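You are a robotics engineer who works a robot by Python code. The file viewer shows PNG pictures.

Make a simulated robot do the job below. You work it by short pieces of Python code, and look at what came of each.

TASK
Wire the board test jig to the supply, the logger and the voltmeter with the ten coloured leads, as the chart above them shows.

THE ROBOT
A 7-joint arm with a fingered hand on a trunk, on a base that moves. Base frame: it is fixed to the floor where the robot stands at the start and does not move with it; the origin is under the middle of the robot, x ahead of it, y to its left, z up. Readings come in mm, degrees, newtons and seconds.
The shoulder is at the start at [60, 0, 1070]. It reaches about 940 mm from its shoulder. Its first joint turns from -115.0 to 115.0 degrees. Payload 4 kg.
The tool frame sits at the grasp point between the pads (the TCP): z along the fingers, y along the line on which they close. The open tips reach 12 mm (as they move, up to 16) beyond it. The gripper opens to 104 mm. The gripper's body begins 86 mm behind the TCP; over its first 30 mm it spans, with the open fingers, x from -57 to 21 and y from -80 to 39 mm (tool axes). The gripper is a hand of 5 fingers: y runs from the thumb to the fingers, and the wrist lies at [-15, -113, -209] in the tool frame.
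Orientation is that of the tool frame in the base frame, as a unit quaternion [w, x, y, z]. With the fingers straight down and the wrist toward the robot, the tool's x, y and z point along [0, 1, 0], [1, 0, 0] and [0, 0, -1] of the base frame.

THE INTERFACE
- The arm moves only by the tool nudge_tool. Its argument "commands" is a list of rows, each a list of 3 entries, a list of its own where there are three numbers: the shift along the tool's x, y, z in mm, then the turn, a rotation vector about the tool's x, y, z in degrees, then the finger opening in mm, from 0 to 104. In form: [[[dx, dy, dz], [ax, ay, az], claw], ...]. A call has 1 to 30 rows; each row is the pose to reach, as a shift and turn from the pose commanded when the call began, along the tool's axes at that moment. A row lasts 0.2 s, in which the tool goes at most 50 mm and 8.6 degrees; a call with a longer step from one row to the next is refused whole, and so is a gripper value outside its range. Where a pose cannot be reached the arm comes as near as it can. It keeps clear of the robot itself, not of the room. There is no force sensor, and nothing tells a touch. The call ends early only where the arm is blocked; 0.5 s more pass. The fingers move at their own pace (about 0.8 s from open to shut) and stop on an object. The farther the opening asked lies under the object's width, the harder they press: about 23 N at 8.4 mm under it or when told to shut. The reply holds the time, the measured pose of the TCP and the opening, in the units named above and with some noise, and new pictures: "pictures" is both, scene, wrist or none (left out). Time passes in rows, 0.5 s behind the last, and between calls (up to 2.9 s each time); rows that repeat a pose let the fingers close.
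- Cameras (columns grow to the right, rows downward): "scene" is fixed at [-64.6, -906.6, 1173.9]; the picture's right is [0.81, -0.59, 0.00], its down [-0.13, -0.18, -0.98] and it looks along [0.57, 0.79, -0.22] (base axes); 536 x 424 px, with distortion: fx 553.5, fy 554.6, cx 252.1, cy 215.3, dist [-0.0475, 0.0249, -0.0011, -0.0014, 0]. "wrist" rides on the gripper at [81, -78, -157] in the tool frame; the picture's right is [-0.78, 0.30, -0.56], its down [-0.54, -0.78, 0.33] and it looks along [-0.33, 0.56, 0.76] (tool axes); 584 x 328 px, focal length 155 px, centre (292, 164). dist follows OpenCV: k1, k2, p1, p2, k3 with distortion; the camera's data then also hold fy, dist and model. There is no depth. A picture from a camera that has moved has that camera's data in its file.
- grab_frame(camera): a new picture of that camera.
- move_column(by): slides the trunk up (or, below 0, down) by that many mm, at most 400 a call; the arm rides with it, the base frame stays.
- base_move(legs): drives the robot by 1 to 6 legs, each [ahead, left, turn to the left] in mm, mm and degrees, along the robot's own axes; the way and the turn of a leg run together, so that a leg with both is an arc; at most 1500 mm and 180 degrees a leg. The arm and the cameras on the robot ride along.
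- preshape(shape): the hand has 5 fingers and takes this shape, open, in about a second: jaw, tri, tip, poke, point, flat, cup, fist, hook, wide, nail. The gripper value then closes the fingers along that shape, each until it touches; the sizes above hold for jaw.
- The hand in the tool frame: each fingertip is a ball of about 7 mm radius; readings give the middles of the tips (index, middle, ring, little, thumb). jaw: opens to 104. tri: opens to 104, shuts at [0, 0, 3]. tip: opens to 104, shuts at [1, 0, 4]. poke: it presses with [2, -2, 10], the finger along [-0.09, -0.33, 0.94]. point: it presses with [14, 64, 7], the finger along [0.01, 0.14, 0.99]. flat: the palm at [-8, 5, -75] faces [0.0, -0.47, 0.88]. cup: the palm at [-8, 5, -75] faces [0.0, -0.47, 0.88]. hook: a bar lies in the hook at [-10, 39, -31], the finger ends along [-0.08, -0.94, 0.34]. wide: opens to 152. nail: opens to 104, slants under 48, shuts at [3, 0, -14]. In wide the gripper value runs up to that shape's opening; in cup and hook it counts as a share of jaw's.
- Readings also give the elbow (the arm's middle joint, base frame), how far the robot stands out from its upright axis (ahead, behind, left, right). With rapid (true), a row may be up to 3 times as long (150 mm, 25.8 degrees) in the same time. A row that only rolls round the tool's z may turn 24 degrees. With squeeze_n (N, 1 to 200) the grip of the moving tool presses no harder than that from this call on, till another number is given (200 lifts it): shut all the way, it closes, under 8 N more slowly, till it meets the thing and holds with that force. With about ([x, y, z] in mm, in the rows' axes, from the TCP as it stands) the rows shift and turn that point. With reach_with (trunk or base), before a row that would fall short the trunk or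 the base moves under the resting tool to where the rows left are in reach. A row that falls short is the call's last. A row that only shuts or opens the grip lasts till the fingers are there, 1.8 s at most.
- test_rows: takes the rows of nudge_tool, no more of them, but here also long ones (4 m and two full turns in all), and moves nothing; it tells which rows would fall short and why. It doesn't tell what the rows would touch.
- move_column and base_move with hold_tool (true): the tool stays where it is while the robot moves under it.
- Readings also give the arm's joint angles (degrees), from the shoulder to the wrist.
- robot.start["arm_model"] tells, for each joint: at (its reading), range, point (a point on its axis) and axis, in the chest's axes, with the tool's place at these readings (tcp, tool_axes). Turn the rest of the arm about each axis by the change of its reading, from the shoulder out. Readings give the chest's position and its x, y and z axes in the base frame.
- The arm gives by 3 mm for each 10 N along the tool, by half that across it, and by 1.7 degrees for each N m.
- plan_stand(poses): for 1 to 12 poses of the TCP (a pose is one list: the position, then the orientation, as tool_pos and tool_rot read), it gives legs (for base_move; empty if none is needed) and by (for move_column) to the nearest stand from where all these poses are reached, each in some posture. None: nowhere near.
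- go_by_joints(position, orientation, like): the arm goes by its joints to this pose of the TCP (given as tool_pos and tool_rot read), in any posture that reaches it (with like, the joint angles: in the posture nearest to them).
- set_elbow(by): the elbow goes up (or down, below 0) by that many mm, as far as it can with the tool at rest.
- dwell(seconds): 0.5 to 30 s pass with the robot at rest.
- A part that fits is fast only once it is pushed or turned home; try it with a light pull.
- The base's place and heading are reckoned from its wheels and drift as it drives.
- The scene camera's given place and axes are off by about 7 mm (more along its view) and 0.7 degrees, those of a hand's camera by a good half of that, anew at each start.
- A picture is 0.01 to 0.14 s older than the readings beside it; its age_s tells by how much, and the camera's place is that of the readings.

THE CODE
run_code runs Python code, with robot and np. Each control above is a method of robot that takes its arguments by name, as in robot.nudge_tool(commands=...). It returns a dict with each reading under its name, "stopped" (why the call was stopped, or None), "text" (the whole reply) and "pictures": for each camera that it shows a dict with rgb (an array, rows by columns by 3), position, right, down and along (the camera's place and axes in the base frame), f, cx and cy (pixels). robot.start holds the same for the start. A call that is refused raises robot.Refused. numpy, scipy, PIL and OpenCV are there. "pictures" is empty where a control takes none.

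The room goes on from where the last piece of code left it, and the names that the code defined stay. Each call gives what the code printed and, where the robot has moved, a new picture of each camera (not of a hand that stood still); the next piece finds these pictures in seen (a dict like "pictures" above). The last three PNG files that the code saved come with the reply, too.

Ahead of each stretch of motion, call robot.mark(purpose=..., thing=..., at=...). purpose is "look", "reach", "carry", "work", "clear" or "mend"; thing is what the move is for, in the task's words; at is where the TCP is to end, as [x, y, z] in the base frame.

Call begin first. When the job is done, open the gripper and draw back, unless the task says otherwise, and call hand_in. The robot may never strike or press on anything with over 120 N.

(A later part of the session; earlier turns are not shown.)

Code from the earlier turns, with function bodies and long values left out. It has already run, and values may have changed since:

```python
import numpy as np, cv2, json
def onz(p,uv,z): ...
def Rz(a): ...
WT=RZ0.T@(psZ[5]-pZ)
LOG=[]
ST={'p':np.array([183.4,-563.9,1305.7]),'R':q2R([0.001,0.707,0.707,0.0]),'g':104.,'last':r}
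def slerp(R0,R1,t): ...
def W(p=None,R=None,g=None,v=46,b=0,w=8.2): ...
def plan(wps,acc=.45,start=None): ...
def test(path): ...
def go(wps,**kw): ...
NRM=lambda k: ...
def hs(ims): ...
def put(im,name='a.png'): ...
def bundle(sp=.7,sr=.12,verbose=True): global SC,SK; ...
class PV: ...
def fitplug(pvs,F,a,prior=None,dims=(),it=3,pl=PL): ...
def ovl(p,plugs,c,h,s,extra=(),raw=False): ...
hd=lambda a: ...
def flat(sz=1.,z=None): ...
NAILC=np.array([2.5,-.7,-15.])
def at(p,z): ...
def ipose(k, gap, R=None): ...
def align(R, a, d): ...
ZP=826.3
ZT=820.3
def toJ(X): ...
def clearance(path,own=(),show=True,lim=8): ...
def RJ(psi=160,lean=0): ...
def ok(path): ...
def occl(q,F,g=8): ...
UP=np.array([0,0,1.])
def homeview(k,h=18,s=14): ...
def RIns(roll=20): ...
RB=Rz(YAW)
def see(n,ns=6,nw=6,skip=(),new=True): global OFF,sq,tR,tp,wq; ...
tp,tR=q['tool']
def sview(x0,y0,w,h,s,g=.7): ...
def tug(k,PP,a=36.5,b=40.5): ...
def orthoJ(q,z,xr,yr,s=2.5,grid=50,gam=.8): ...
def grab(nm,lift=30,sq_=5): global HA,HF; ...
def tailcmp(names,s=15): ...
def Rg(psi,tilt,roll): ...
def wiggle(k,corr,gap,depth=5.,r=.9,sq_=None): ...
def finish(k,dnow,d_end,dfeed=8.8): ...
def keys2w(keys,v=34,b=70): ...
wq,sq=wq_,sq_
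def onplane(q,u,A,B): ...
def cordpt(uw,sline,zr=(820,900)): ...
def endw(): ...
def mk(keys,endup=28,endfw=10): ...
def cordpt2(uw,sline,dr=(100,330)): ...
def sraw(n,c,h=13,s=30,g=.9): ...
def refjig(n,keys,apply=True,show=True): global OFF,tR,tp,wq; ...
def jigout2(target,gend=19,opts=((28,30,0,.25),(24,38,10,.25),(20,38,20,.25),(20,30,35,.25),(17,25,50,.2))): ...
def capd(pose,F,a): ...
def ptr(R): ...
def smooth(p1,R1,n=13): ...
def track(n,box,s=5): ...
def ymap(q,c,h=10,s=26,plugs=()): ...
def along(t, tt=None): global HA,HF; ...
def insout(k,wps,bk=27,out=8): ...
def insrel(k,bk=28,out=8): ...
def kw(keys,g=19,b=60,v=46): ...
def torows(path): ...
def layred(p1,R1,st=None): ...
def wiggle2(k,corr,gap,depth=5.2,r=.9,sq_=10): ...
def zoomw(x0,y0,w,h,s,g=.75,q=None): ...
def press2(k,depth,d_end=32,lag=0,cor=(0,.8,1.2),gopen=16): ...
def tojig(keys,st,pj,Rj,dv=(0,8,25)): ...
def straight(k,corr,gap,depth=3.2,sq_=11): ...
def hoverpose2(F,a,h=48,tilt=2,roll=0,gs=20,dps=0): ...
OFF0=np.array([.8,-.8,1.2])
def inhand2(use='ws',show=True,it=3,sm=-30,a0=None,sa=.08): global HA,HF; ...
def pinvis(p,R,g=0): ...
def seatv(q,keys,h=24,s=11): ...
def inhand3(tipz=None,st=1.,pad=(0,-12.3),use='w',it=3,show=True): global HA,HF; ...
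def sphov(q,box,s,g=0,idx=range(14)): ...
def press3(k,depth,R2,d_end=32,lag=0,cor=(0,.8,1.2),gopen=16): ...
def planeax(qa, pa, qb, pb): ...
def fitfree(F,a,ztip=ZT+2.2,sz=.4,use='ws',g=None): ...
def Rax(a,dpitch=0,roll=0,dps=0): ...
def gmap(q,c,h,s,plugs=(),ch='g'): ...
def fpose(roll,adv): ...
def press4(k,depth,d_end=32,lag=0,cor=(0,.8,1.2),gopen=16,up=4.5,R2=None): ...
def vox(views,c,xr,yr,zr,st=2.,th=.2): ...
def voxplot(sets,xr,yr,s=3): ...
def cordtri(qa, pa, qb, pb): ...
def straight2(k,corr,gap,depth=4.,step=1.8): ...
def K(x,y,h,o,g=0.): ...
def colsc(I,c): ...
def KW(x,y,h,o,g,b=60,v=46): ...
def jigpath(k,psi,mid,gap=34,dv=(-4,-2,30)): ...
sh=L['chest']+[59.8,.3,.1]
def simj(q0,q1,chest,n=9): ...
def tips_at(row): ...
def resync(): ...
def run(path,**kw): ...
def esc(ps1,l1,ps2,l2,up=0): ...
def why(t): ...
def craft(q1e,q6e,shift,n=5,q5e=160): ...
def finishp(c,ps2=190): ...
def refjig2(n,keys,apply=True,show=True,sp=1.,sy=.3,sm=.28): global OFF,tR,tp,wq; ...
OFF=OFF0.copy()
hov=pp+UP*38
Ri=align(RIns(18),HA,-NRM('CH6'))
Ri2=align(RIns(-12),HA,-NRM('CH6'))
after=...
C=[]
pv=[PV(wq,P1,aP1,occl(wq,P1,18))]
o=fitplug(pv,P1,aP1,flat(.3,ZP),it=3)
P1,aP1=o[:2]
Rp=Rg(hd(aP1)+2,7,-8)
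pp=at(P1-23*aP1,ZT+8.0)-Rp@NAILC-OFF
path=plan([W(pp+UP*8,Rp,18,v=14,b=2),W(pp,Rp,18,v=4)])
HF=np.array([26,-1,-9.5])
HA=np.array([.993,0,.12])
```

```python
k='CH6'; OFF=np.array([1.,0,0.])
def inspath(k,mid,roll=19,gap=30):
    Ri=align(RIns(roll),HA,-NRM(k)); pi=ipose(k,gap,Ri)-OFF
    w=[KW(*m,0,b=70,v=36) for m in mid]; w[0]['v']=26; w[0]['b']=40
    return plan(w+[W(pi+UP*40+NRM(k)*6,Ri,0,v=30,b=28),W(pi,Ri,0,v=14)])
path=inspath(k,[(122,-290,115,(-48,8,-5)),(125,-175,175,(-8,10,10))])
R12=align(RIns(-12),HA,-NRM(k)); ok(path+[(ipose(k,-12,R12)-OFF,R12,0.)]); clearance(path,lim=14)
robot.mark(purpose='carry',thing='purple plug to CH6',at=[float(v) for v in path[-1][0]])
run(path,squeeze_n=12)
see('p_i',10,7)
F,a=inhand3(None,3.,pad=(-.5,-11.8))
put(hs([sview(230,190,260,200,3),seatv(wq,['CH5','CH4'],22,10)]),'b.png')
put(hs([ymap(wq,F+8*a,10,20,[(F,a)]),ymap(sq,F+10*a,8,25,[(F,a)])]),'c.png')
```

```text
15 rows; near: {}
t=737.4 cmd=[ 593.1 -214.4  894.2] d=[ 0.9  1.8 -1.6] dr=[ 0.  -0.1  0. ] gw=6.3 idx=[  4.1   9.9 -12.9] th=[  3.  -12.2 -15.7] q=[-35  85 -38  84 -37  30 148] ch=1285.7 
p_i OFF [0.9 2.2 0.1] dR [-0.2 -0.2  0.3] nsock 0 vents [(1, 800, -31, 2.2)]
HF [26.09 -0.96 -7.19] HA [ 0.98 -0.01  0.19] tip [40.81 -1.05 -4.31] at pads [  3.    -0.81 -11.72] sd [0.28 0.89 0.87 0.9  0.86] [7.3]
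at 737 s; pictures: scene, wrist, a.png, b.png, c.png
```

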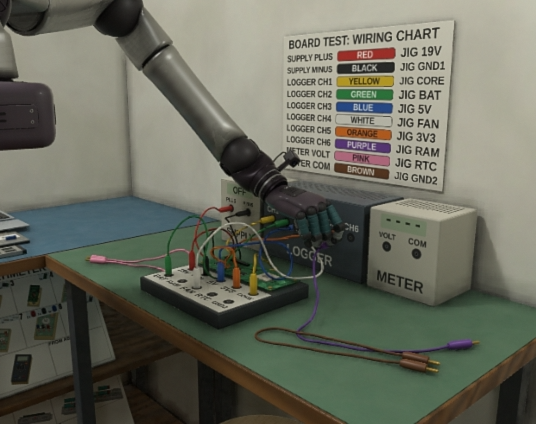

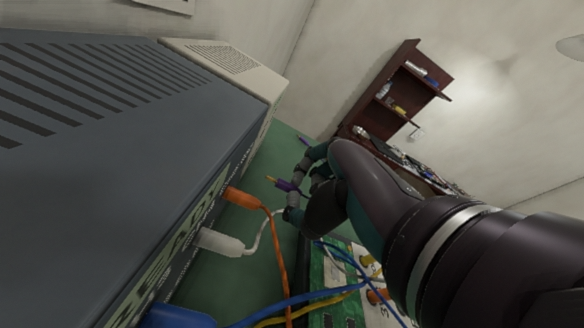

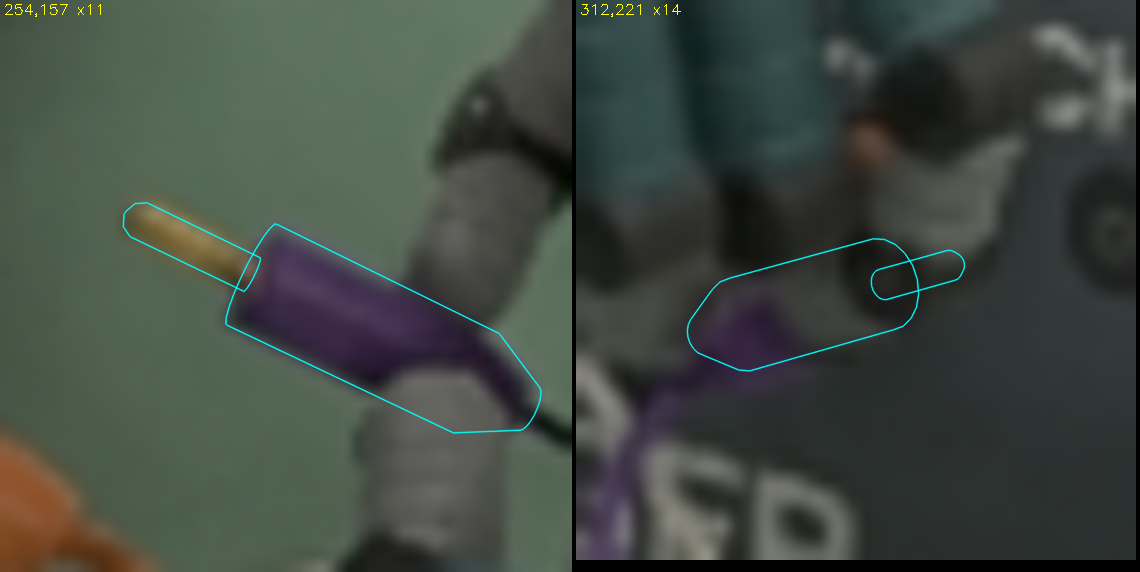

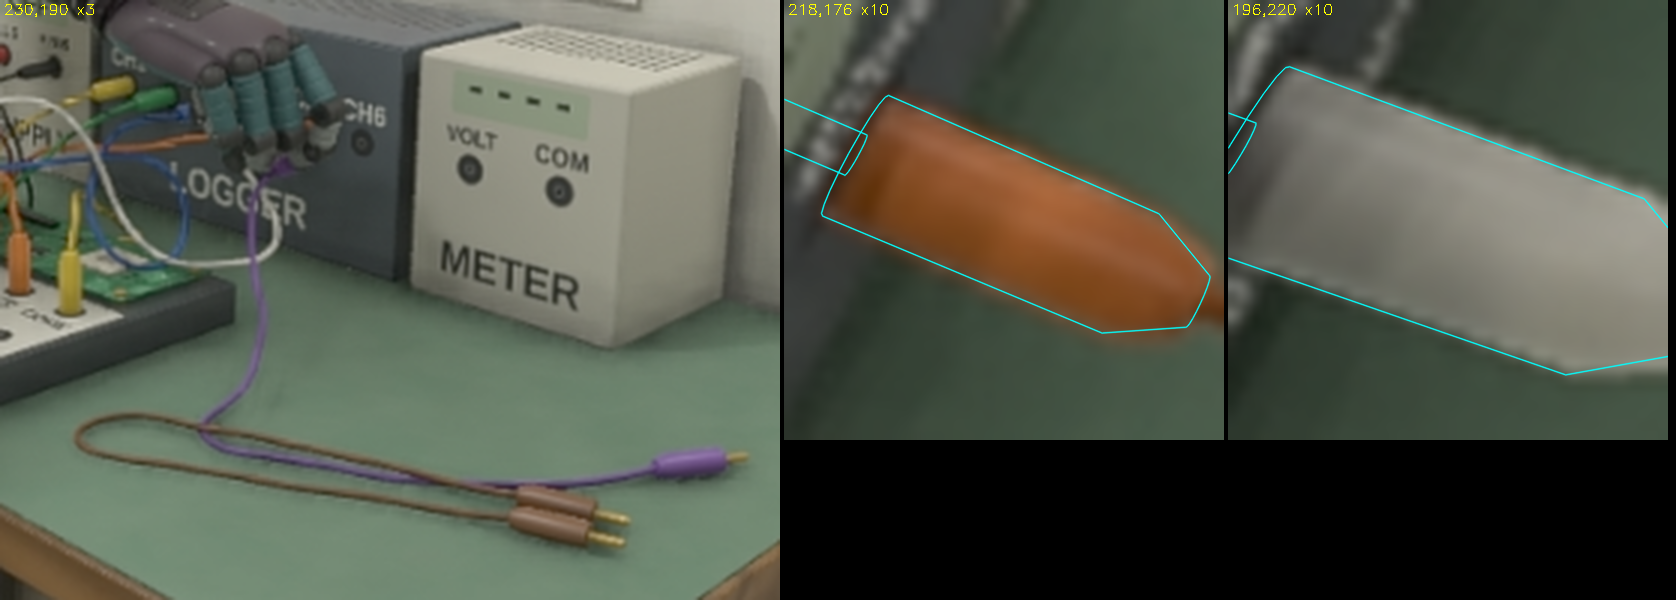

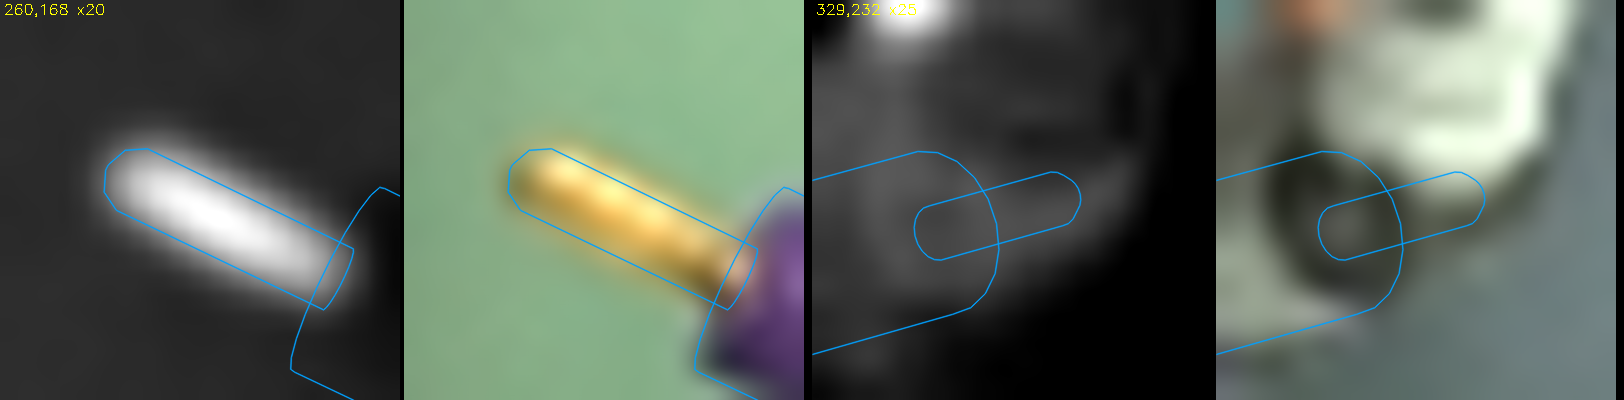

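```python
R=align(RIns(33),HA,-NRM(k)); p=ipose(k,29,R)-OFF
path=plan([W(p,R,0,v=14)]); clearance(path,lim=10); ok(path)
robot.mark(purpose='look',thing='purple plug pin before CH6',at=[float(v) for v in p])
run(path)
see('p_j',10,7)
F,a=inhand3(-4.,1.5,pad=(-.5,-11.5))
put(hs([seatv(wq,['CH5','CH4'],22,10),ovl(sq,[],SK[k],10,20,[('pt',[SK[k]+.7*NRM(k)],(255,0,0))])]),'b.png')
put(hs([ymap(wq,F+8*a,10,20,[(F,a)]),ymap(sq,F+10*a,8,25,[(F,a)])]),'c.png')
```

```text
4 rows; near: {}
t=738.7 cmd=[ 593.3 -219.9  895.2] d=[-1.2 -0.6  0.2] dr=[-0.1  0.  -0.1] gw=6.2 idx=[  2.8   9.3 -14. ] th=[  4.3 -11.5 -15.3] q=[-39  94 -41  79 -38  42 153] ch=1288.7 
p_j OFF [-0.1  0.8  0.5] dR [-0.2  0.1  0.1] nsock 0 vents [(1, 800, -29, 2.7)]
HF [25.17  0.88 -6.82] HA [0.98 0.09 0.19] tip [39.84  2.16 -3.97] at pads [  3.    -1.06 -11.12] sd [0.27 0.9  0.53 0.85 0.52] [7.5]
at 739 s; pictures: scene, wrist, a.png, b.png, c.png
```

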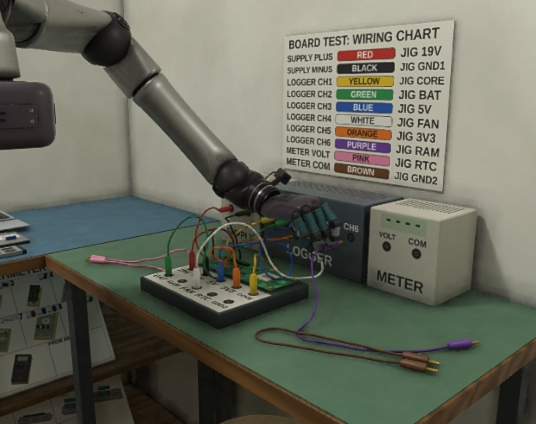

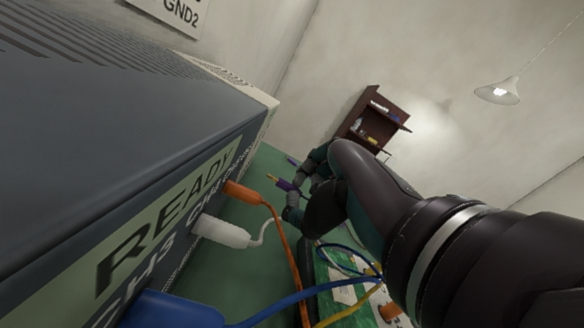

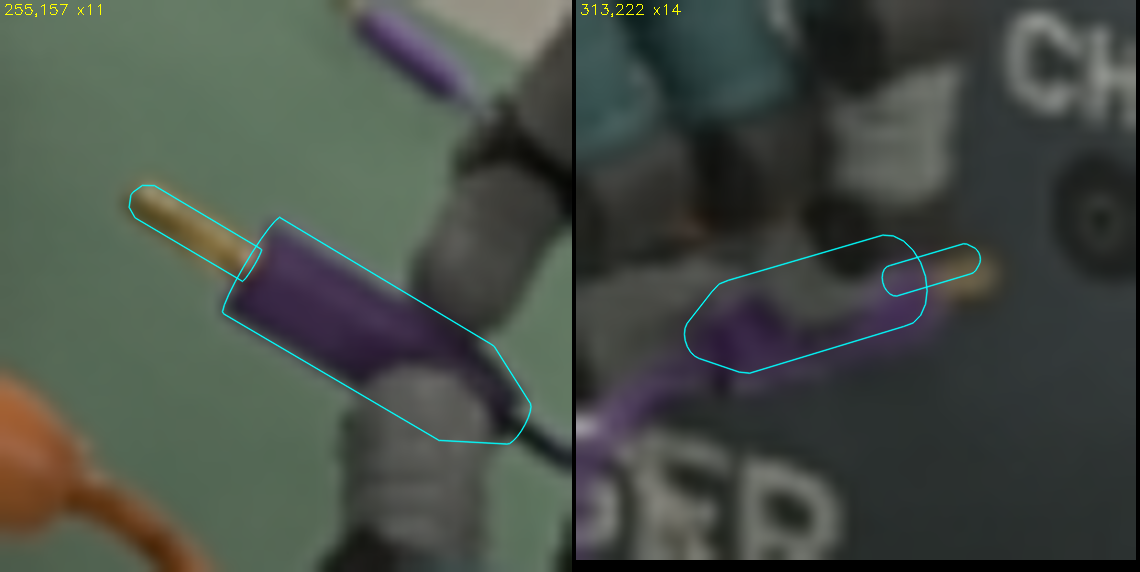

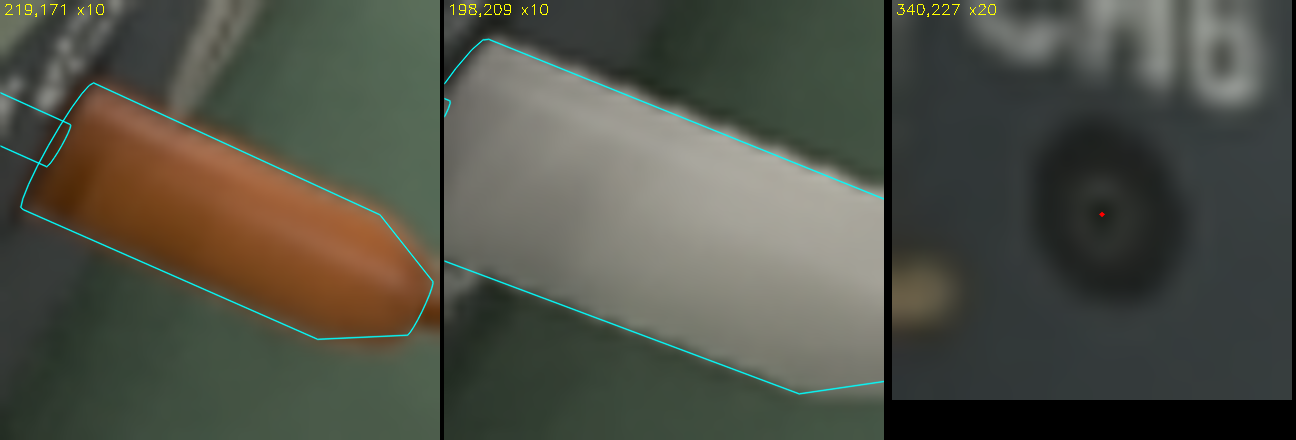

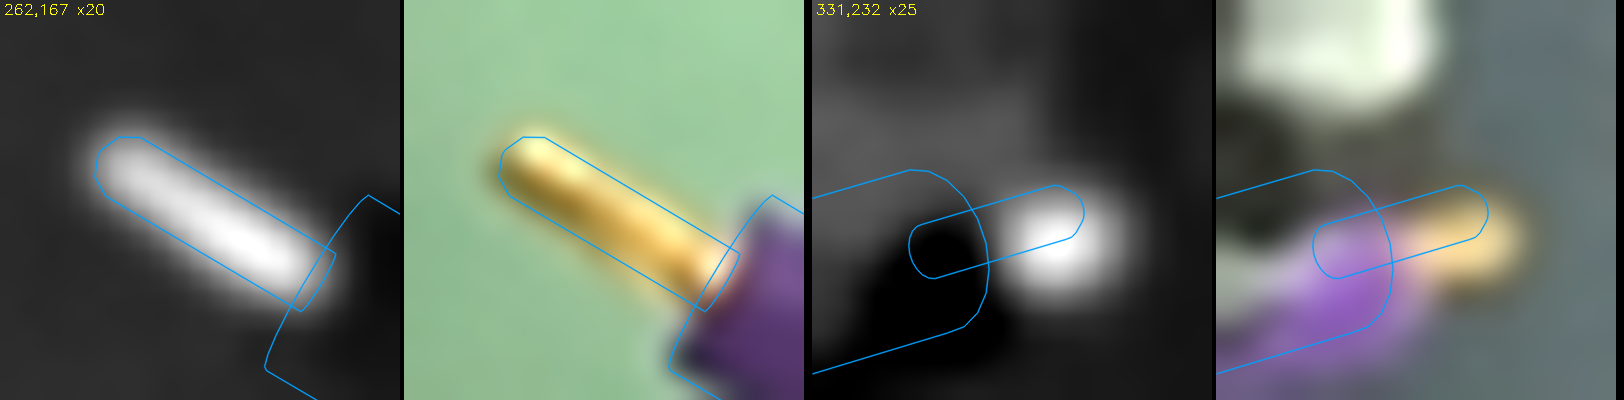

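```python
along(2.0,3.0)
F=tp+tR@HF; a=tR@HA
put(hs([ymap(sq,F+10*a,8,25,[(F,a)]),ovl(sq,[(F,a)],F-8*a,16,12)]),'c.png'); TZ=(HF+15*HA)[2]; PZ=(HF+HA*(3-HF[0])/HA[0])[2]; print(TZ,PZ)
for roll in (-16,-12,-8,-4):
    R=align(RIns(roll),HA,-NRM(k)); print(roll,[clearance([(ipose(k,gap,R)-OFF,R,g)],show=False)['CH5'] for gap,g in ((-9,0),(-9,16))])
```

```text
HF [24.68  1.78 -5.11] HA [0.96 0.12 0.25] tip [39.11  3.52 -1.4 ]
-1.3950192349858739 -10.678543352081338
-16 [(2.8, 0, (1, -30, -13)), (0.8, 0, (1, -34, -13))]
-12 [(1.4, 0, (1, -30, -13)), (-1.0, 0, (1, -34, -13))]
-8 [(0.2, 0, (1, -30, -13)), (-2.5, 0, (1, -34, -13))]
-4 [(-0.7, 0, (1, -30, -13)), (-3.7, 0, (1, -34, -13))]
at 739 s; pictures: c.png
```

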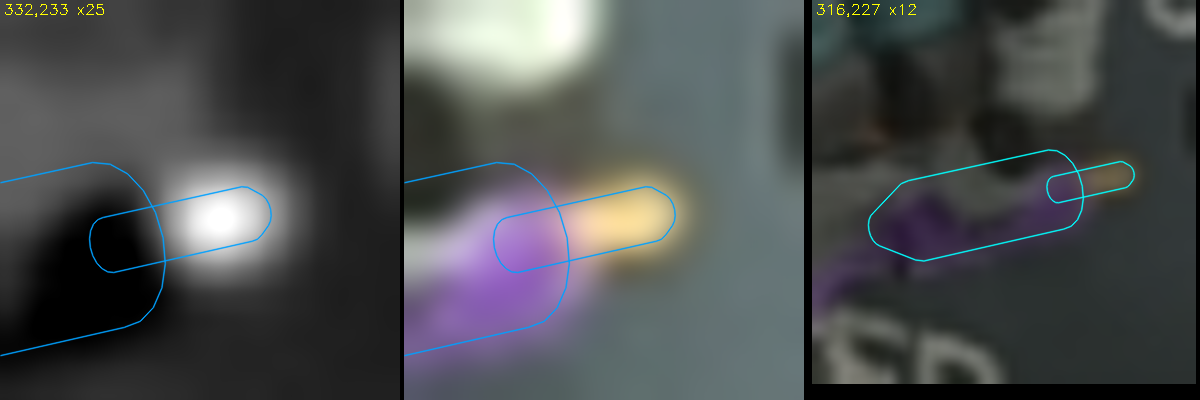

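```python
HA=np.array([.967,.05,.235]); HA/=np.linalg.norm(HA); T=np.array([39.3,1.5,-1.4]); HF=T-15*HA; OFF=np.array([.3,1.,.3])
R0=ST['R']; R=align(RIns(-11),HA,-NRM(k)); Rm=slerp(R0,R,.6)
path=plan([W(ipose(k,26,Rm)-OFF,Rm,0,v=14,b=5),W(ipose(k,16,R)-OFF,R,0,v=10)]); clearance(path,lim=10); ok(path+[(path[-1][0]-NRM(k)*28,R,0.)])
robot.mark(purpose='carry',thing='purple plug to CH6',at=[float(v) for v in path[-1][0]])
run(path)
see('p_k',6,8)
F,a=inhand3(-1.4,.2,pad=(-.3,-10.))
put(hs([seatv(wq,['CH5','CH4'],22,10),ymap(wq,F+8*a,10,20,[(F,a)])]),'b.png')
print('tip-mouth',(RB.T@(F+15*a-SK[k]-.7*NRM(k))).round(2))
```

```text
8 rows; near: {}
t=740.7 cmd=[ 607.3 -208.4  894.2] d=[ 0.4  1.  -1.1] dr=[0.1 0.1 0.1] gw=6.0 idx=[  3.3   8.8 -13.1] th=[  4.4 -11.7 -14.7] q=[ -9  68 -20  89 -39  12 128] ch=1288.4 
p_k OFF [0.5 0.1 1. ] dR [-0.   0.   0.1] nsock 0 vents [(1, 800, -27, 2.3), (2, 800, -108, 9.1)]
HF [24.77  0.79 -4.79] HA [0.97 0.06 0.23] tip [39.35  1.62 -1.39] at pads [ 3.   -0.45 -9.87] sd [0.31 0.25 0.4  0.38 0.5 ] [7.1]
tip-mouth [-15.82  -0.98   0.71]
at 741 s; pictures: scene, wrist, a.png, b.png
```

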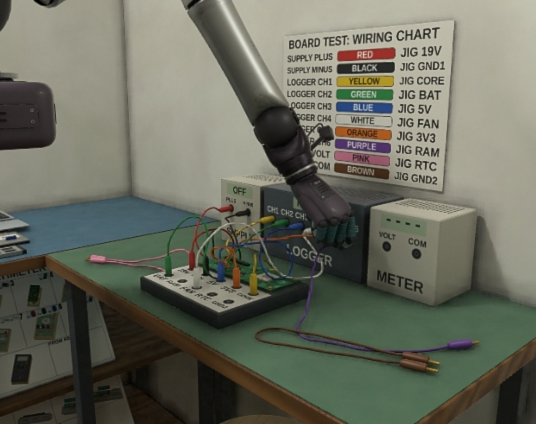

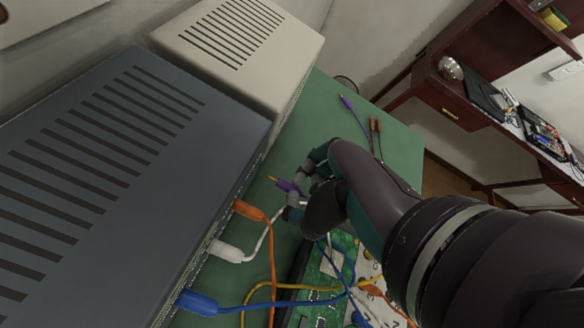

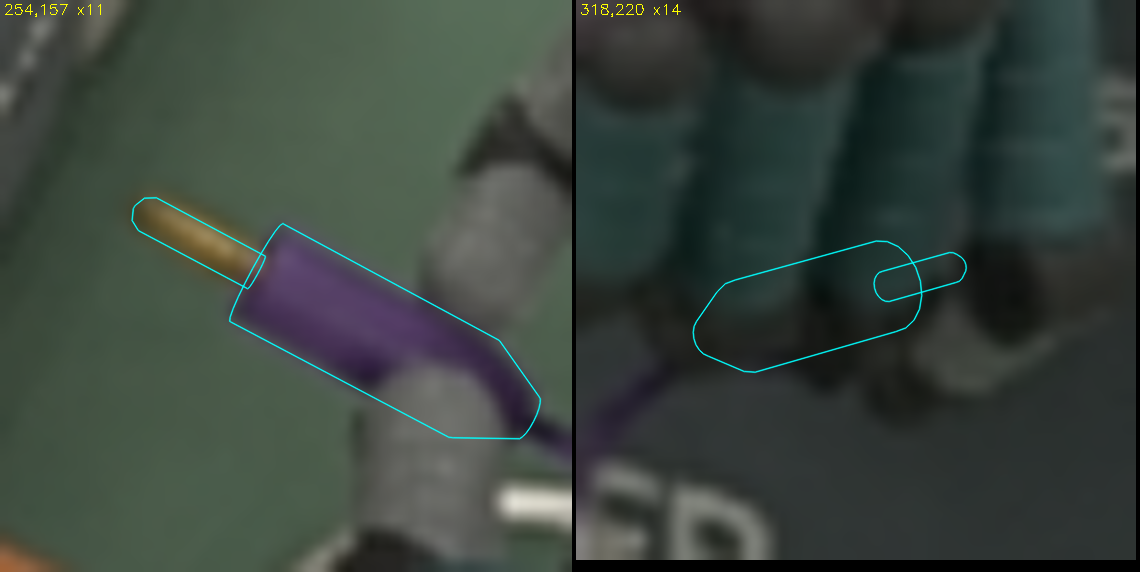

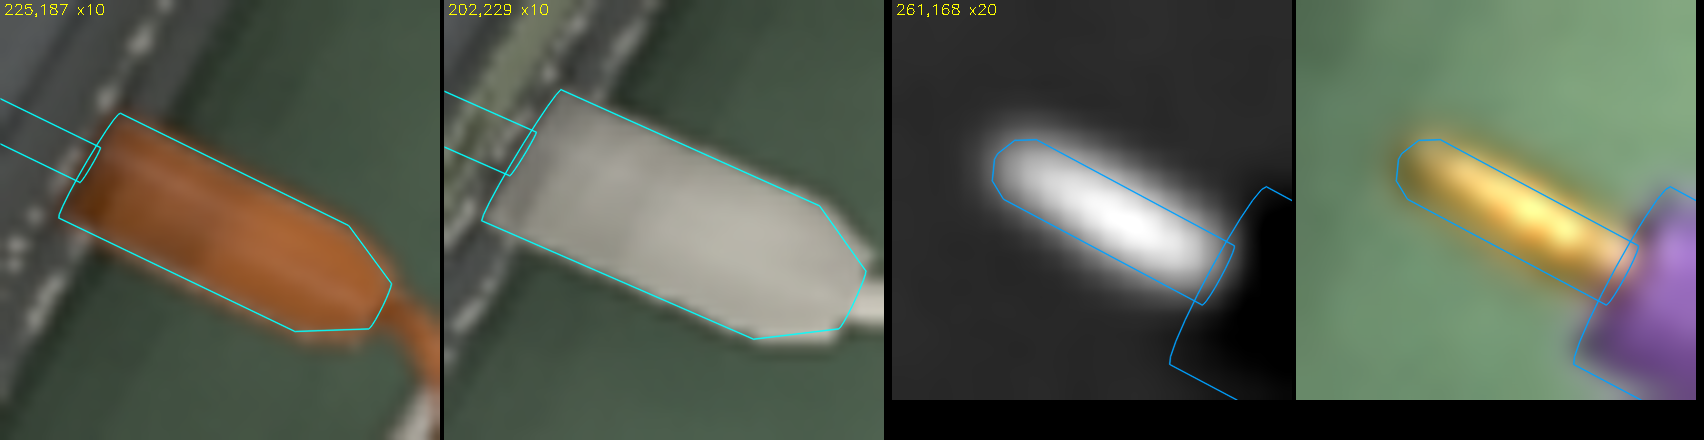

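```python
R=ST['R']; p=ipose(k,2.0,R)-OFF
go([W(p+NRM(k)*6,R,0,v=8,b=2),W(p,R,0,v=4)])
see('p_a',4,8); F=tp+tR@HF; a=tR@HA
print('tip-mouth',(RB.T@(F+15*a-SK[k]-.7*NRM(k))).round(2))
put(hs([ovl(wq,[(F,a)],F-8*a,22,12),seatv(wq,['CH5','CH4'],22,10)]),'a.png')
```

```text
t=741.6 cmd=[ 620.9 -206.   893.5] d=[ 0.2  0.5 -0.7] dr=[0.1 0.1 0.1] gw=6.0 idx=[  3.3   8.8 -13.1] th=[  4.4 -11.7 -14.7] q=[ -8  69 -18  86 -38  14 127] ch=1288.4 
p_a OFF [0.7 0.3 0.3] dR [0.  0.  0.2] nsock 0 vents [(1, 800, -28, 2.4), (2, 800, -110, 8.6)]
tip-mouth [-1.79  0.26 -0.74]
at 742 s; pictures: scene, wrist, a.png
```

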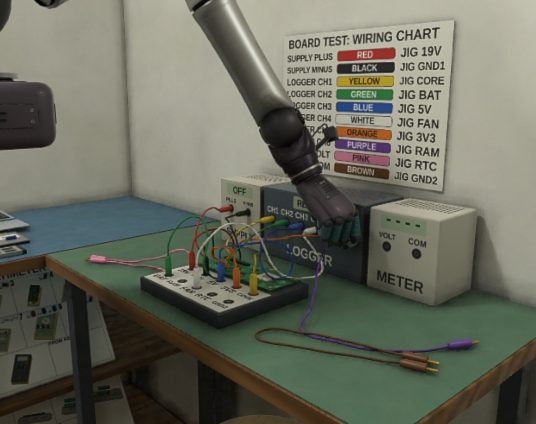

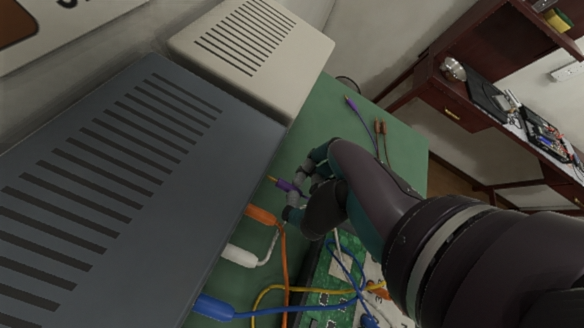

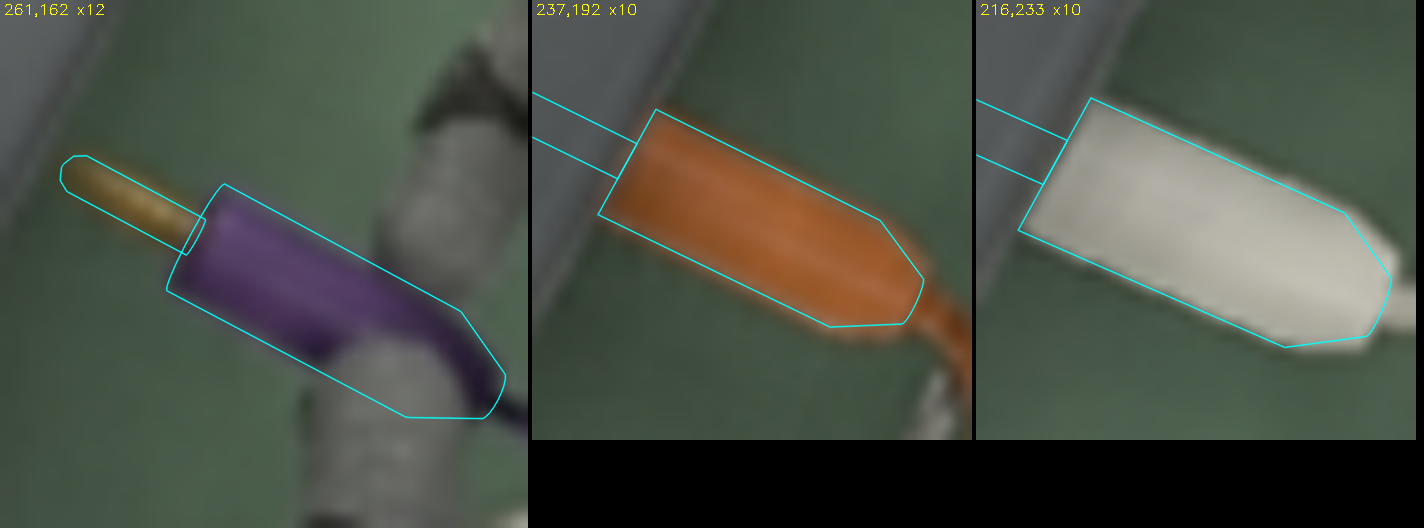

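```python
straight2(k,(0,-.25,.45),1.8,4.0)
see('p_b',4,8); F=tp+tR@HF; a=tR@HA
print('tip-mouth',(RB.T@(F+15*a-SK[k]-.7*NRM(k))).round(2))
put(hs([ovl(wq,[(F,a)],F-8*a,22,12),tailcmp(['p_a','p_b'])]),'a.png')
```

```text
t=742.9 cmd=[ 626.7 -205.7  893.9] d=[-0.4 -0.3  0.5] dr=[0.1 0.1 0.1] gw=6.0 idx=[  3.3   8.8 -13.1] th=[  4.4 -11.7 -14.7] q=[ -7  69 -17  85 -38  15 126] ch=1288.4 
p_b OFF [-0.2  0.4  0.7] dR [ 0.  -0.   0.1] nsock 0 vents [(1, 800, -28, 2.5), (2, 800, -108, 8.5)]
tip-mouth [3.12 0.16 0.11]
at 743 s; pictures: scene, wrist, a.png
```

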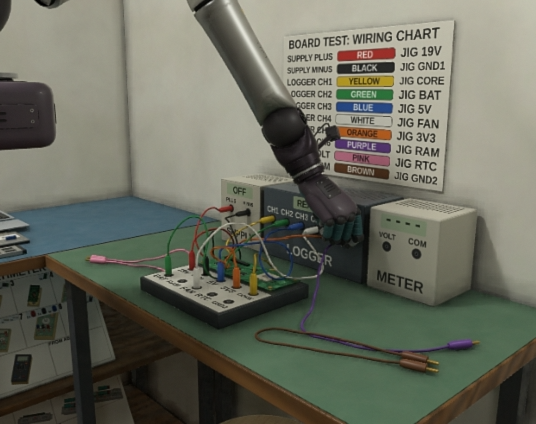

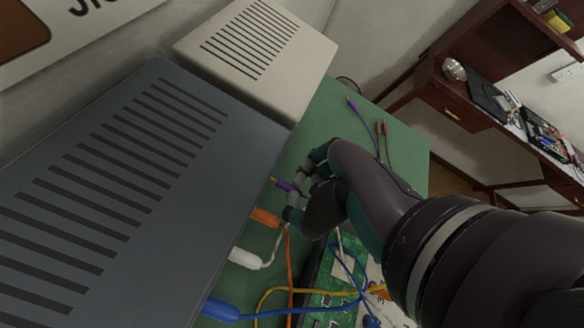

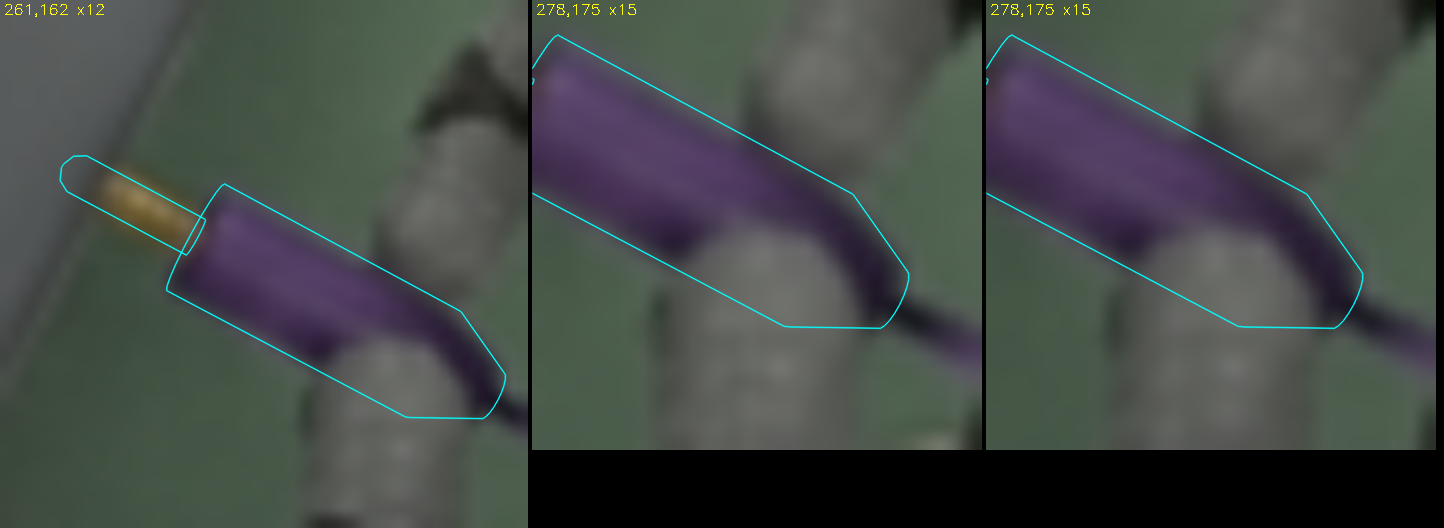

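```python
p=ST['p']; R=ST['R']
run([(p-NRM(k)*d,R,0.) for d in (2.4,4.8,7.0)])
see('p_c',4,8); F=tp+tR@HF; a=tR@HA
print('tip-mouth',(RB.T@(F+15*a-SK[k]-.7*NRM(k))).round(2))
put(hs([ovl(wq,[(F,a)],F-8*a,22,12),zoomw(250,140,80,100,6)]),'a.png')
```

```text
t=744.1 cmd=[ 633.7 -205.   893.9] d=[-1.3 -0.  -1. ] dr=[ 0.   0.1 -0.2] gw=6.2 idx=[  4.    8.9 -14.5] th=[  2.4 -11.2 -14.8] q=[ -7  70 -16  83 -38  16 125] ch=1288.4 
p_c OFF [-0.8  0.4  0.2] dR [0.  0.1 0.1] nsock 0 vents [(1, 800, -28, 2.4), (2, 800, -105, 8.4)]
tip-mouth [ 9.53  0.22 -0.41]
at 744 s; pictures: scene, wrist, a.png
```

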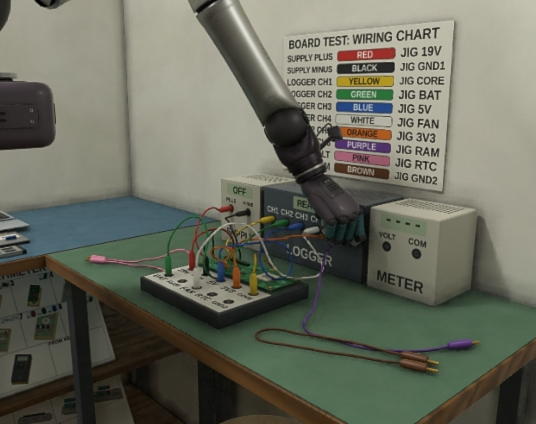

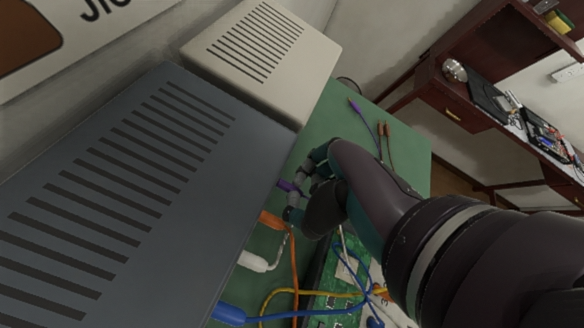

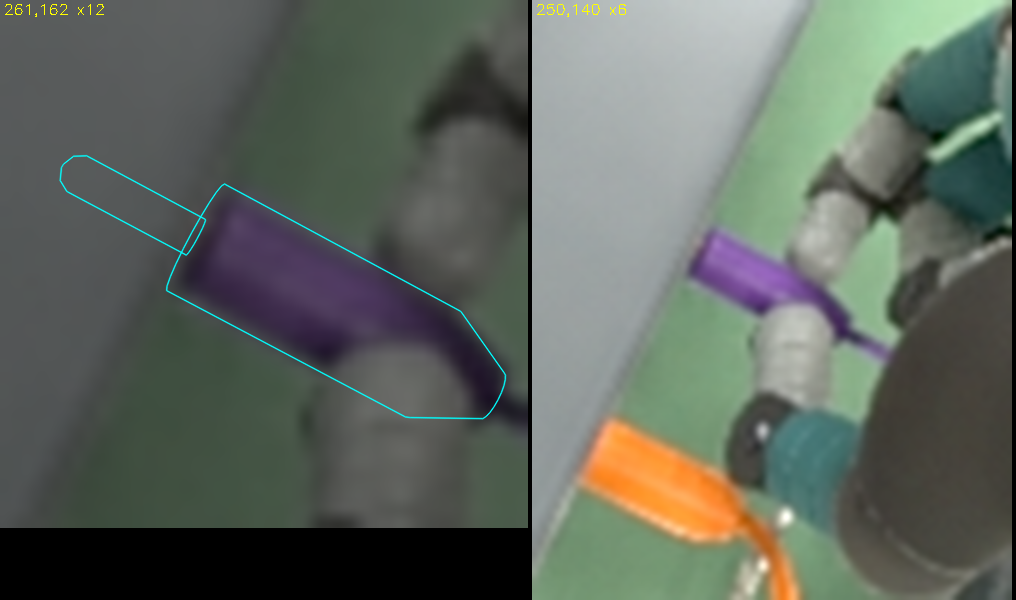

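```python
PP=press4(k,9.1,32,lag=1.4,cor=(0,.3,.8),up=0.5)
see('p_p',6,7)
put(hs([seatv(wq,['CH6','CH5'],22,11),zoomw(250,140,80,100,5)]),'a.png')
```

```text
t=747.7 cmd=[ 629.7 -204.5  890. ] d=[-5.1 -0.4 -2. ] dr=[-0.   0.3 -0.3] gw=0.0 idx=[  5.2   2.4 -14.4] th=[  3.1  -8.4 -15.6] q=[ -7  70 -16  84 -40  16 128] ch=1288.0 
padh 37.3 [-38.    0.2  -1.9]
p_p OFF [-4.9 -0.9 -0.7] dR [-0.   0.3 -0. ] nsock 0 vents [(1, 800, -28, 2.4), (2, 800, -110, 8.9)]
at 748 s; pictures: scene, wrist, a.png
```

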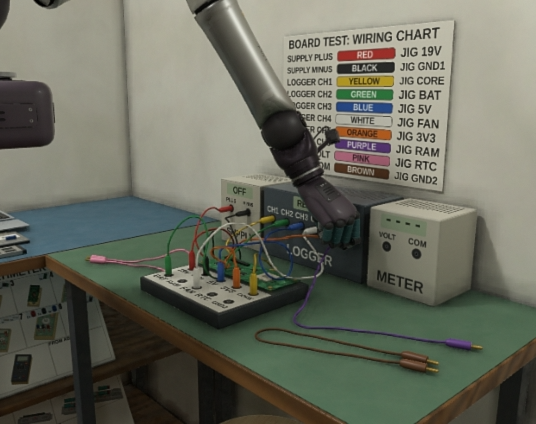

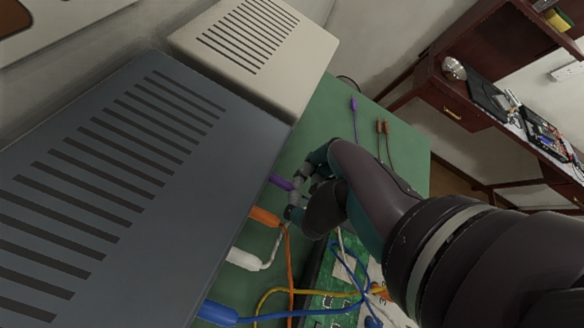

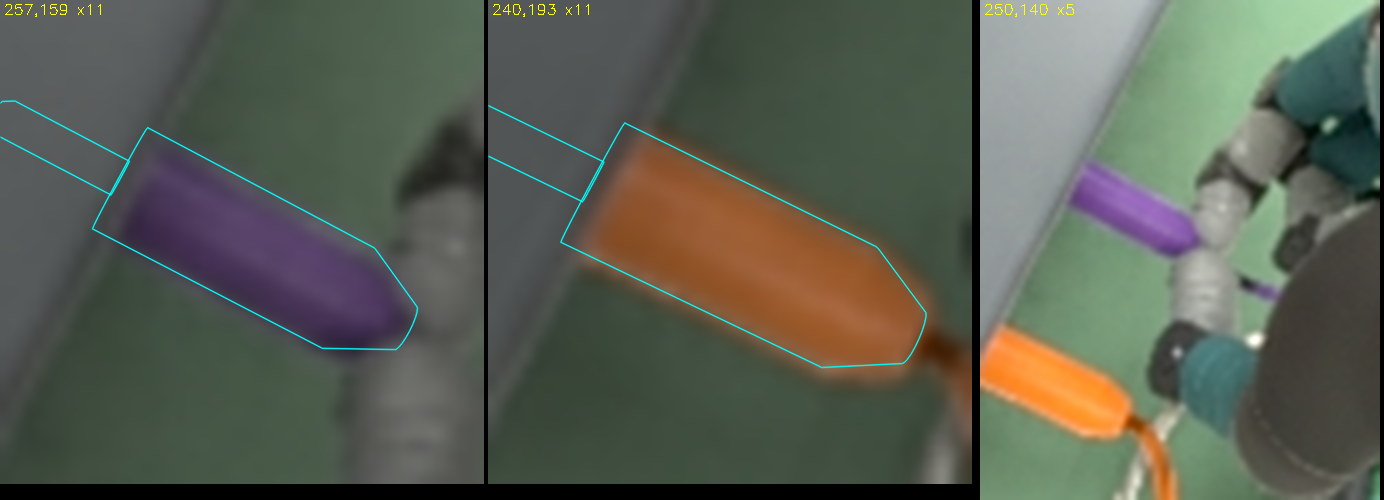

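```python
tug(k,PP,38,42)
p0=ST['p']; R=ST['R']; p1=p0+NRM(k)*12+UP*32+RB@[0,-6,0]
robot.mark(purpose='clear',thing='purple plug in CH6',at=[float(v) for v in p1])
run([(p0,R,19.)]+plan([W(p1,R,19,v=20)],start=dict(p=p0,R=R,g=19.)),squeeze_n=200)
see('p_r',6,7)
put(hs([homeview(k),sview(270,215,220,170,4)]),'a.png')
P2=onz(sq,np.array([472.,346.]),ZP); aP2=P2-onz(sq,np.array([446.,343.]),ZP); aP2/=np.linalg.norm(aP2)
o=fitplug([PV(sq,P2,aP2,()),PV(wq,P2,aP2,())],P2,aP2,flat(.3,ZP),it=4); P2,aP2=o[:2]; print(toJ(P2).round(1),round(hd(aP2),1),o[4])
put(hs([ovl(sq,[(P2,aP2)],P2-8*aP2,24,10),orthoJ(sq,ZT+2,(-100,230),(-440,-100),2.)]),'b.png')
```

```text
t=748.8 cmd=[ 619.8 -205.8  889.2] d=[ 2.3  0.3 -0.9] dr=[0.2 0.1 0.1] gw=0.0 idx=[  3.6   3.  -14.2] th=[  3.9 -10.4 -15.9] q=[ -8  70 -18  85 -40  14 128] ch=1288.5 
pads after pull 39.9
t=750.7 cmd=[ 608.4 -213.   921.2] d=[-0.8 -0.  -0.2] dr=[0.1 0.1 0.1] gw=18.9 idx=[  3.   16.6 -13.9] th=[  3.2 -17.3 -14.9] q=[ -7  64 -18  90 -40  14 126] ch=1288.5 
p_r OFF [0.2 0.7 0.6] dR [0.  0.  0.1] nsock 0 vents [(1, 800, -27, 2.4), (2, 800, -98, 8.2)]
[ 125.  -401.5  -19.9] -60.7 [6.0, 4.8]
at 751 s; pictures: scene, wrist, a.png, b.png
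```

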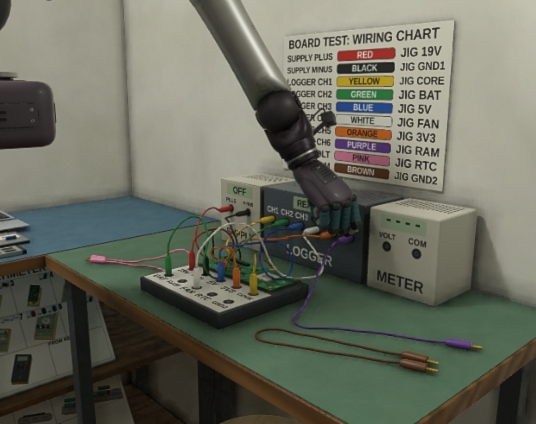

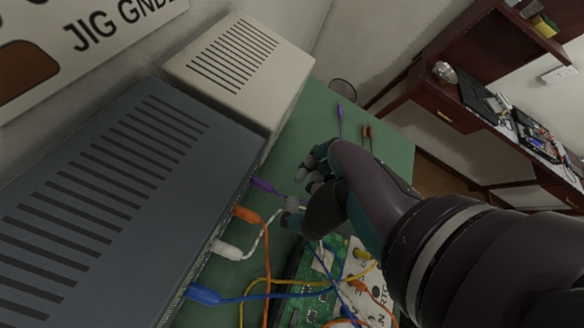

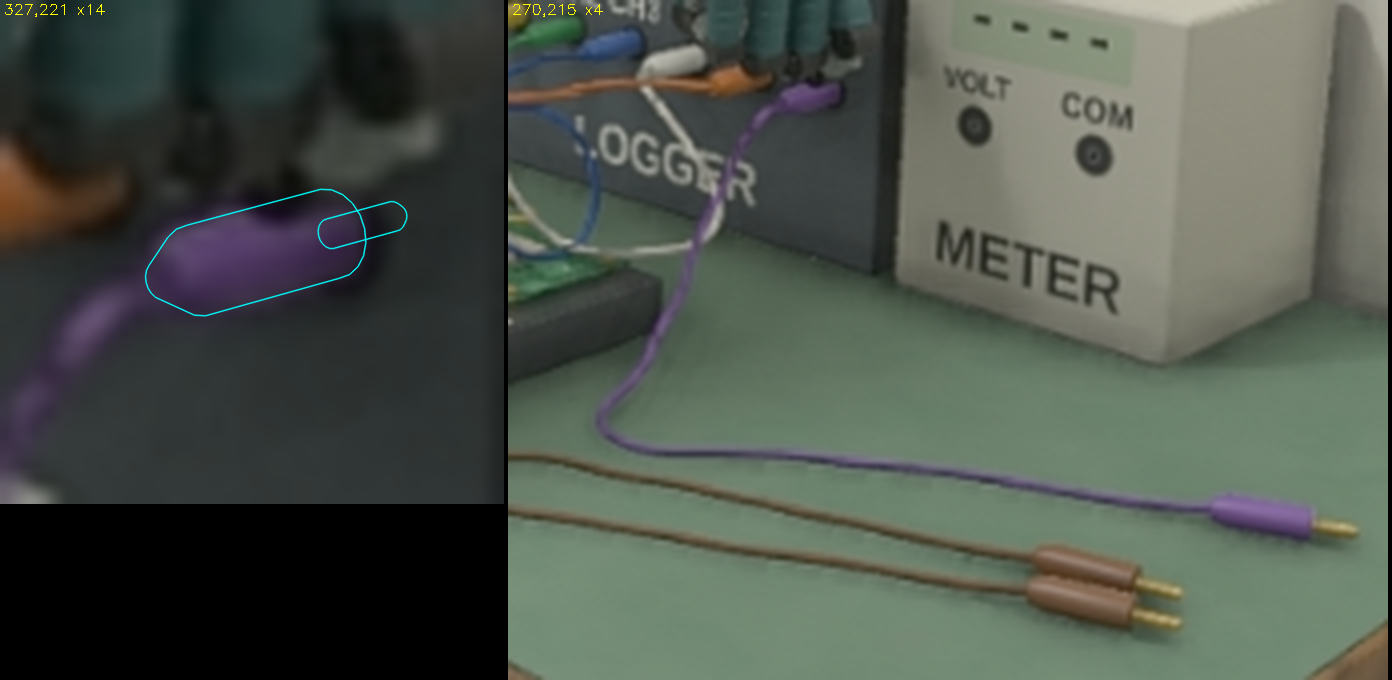

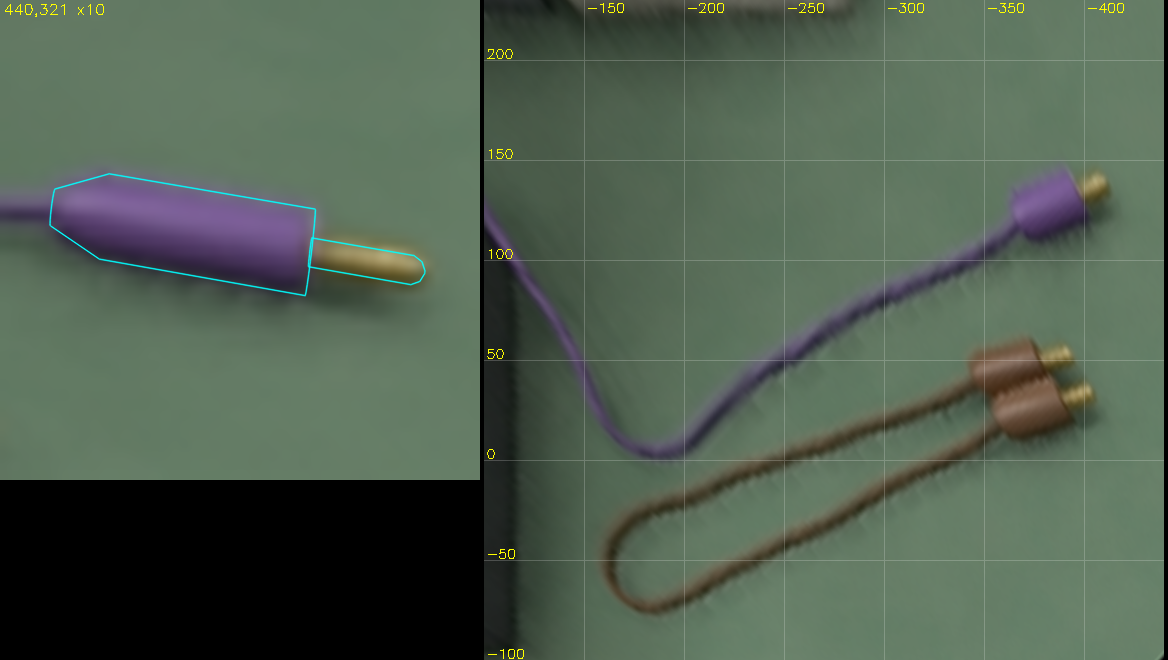

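```python
OFF=np.array([.5,0,0.]); sh=LOG[-1]['chest']+[59.8,.3,.1]
for tilt,roll,dps in ((8,-3,0),(8,-5,2),(8,-5,5),(10,-6,4)):
    R=Rg(hd(aP2)+dps,tilt,roll); p=at(P2-25*aP2,ZT+7.2)-R@NAILC-OFF; w=clearance([(p,R,19.)],show=False); print(tilt,roll,dps,w['instr'],w['bench'],round(np.linalg.norm(p+R@WT-sh)))
Rp=Rg(hd(aP2)+2,8,-5); pp=at(P2-25*aP2,ZT+7.2)-Rp@NAILC-OFF; hov=pp+UP*38
c=plan([KW(150,-170,140,(-6,11,-8),19,b=50,v=36),KW(118,-345,100,(-50,8,-5),19,b=50),W(hov,Rp,19,v=24)]); clearance(c,lim=15)
HF=np.array([27.5,-1,-8.8]); HA=np.array([.99,0,.14]); k='RAM'
print(why(test(c+[(pp,Rp,19.)])))
for psi in (178,184):
    R=align(RJ(psi),HA,UP*-1); end=[(ipose(k,g_,R)-OFF,R,0.) for g_ in (70,34,-10)]
    for mid in ([K(90,-300,130,(-80,0,-3)),K(60,-150,240,(-125,-25,0)),K(0,-10,260,(-165,-52,0)),K(-50,35,190,(psi-360,-75,0))],):
        print(psi,test(c[::2]+[(pp,Rp,19.)]+mid+end)[:230].replace('\n',' | ')); print((end[1][0]+R@WT).round())
```

```text
8 -3 0 (15.2, 0, (-15, -113, -209)) (-2.7, 0, (1, -35, -13)) 706
8 -5 2 (23.3, 0, (-15, -113, -209)) (-2.1, 0, (3, 16, -14)) 697
8 -5 5 (25.7, 0, (-15, -113, -209)) (-2.1, 0, (3, 16, -14)) 692
10 -6 4 (28.7, 0, (-15, -113, -209)) (-2.4, 0, (3, 16, -14)) 687
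12 rows; near: {}
OK
178 would fall short: row 11, 12, 13, 14 (row 11: the arm would meet the robot's body; short by 16.0 mm and 5.0 degrees; another posture of the arm reaches the last pose; with reach_with the robot looks for a place from which the rows
[ 175. -190.  966.]
184 every row is in reach | fingertips at the last pose, as now bent (base frame): [[369.0, -66.0, 877.0], [338.0, -89.0, 892.0], [334.0, -93.0, 910.0], [329.0, -94.0, 922.0], [370.0, -101.0, 877.0]]
[ 188. -210.  966.]
at 751 s; pictures: scene, wrist
```

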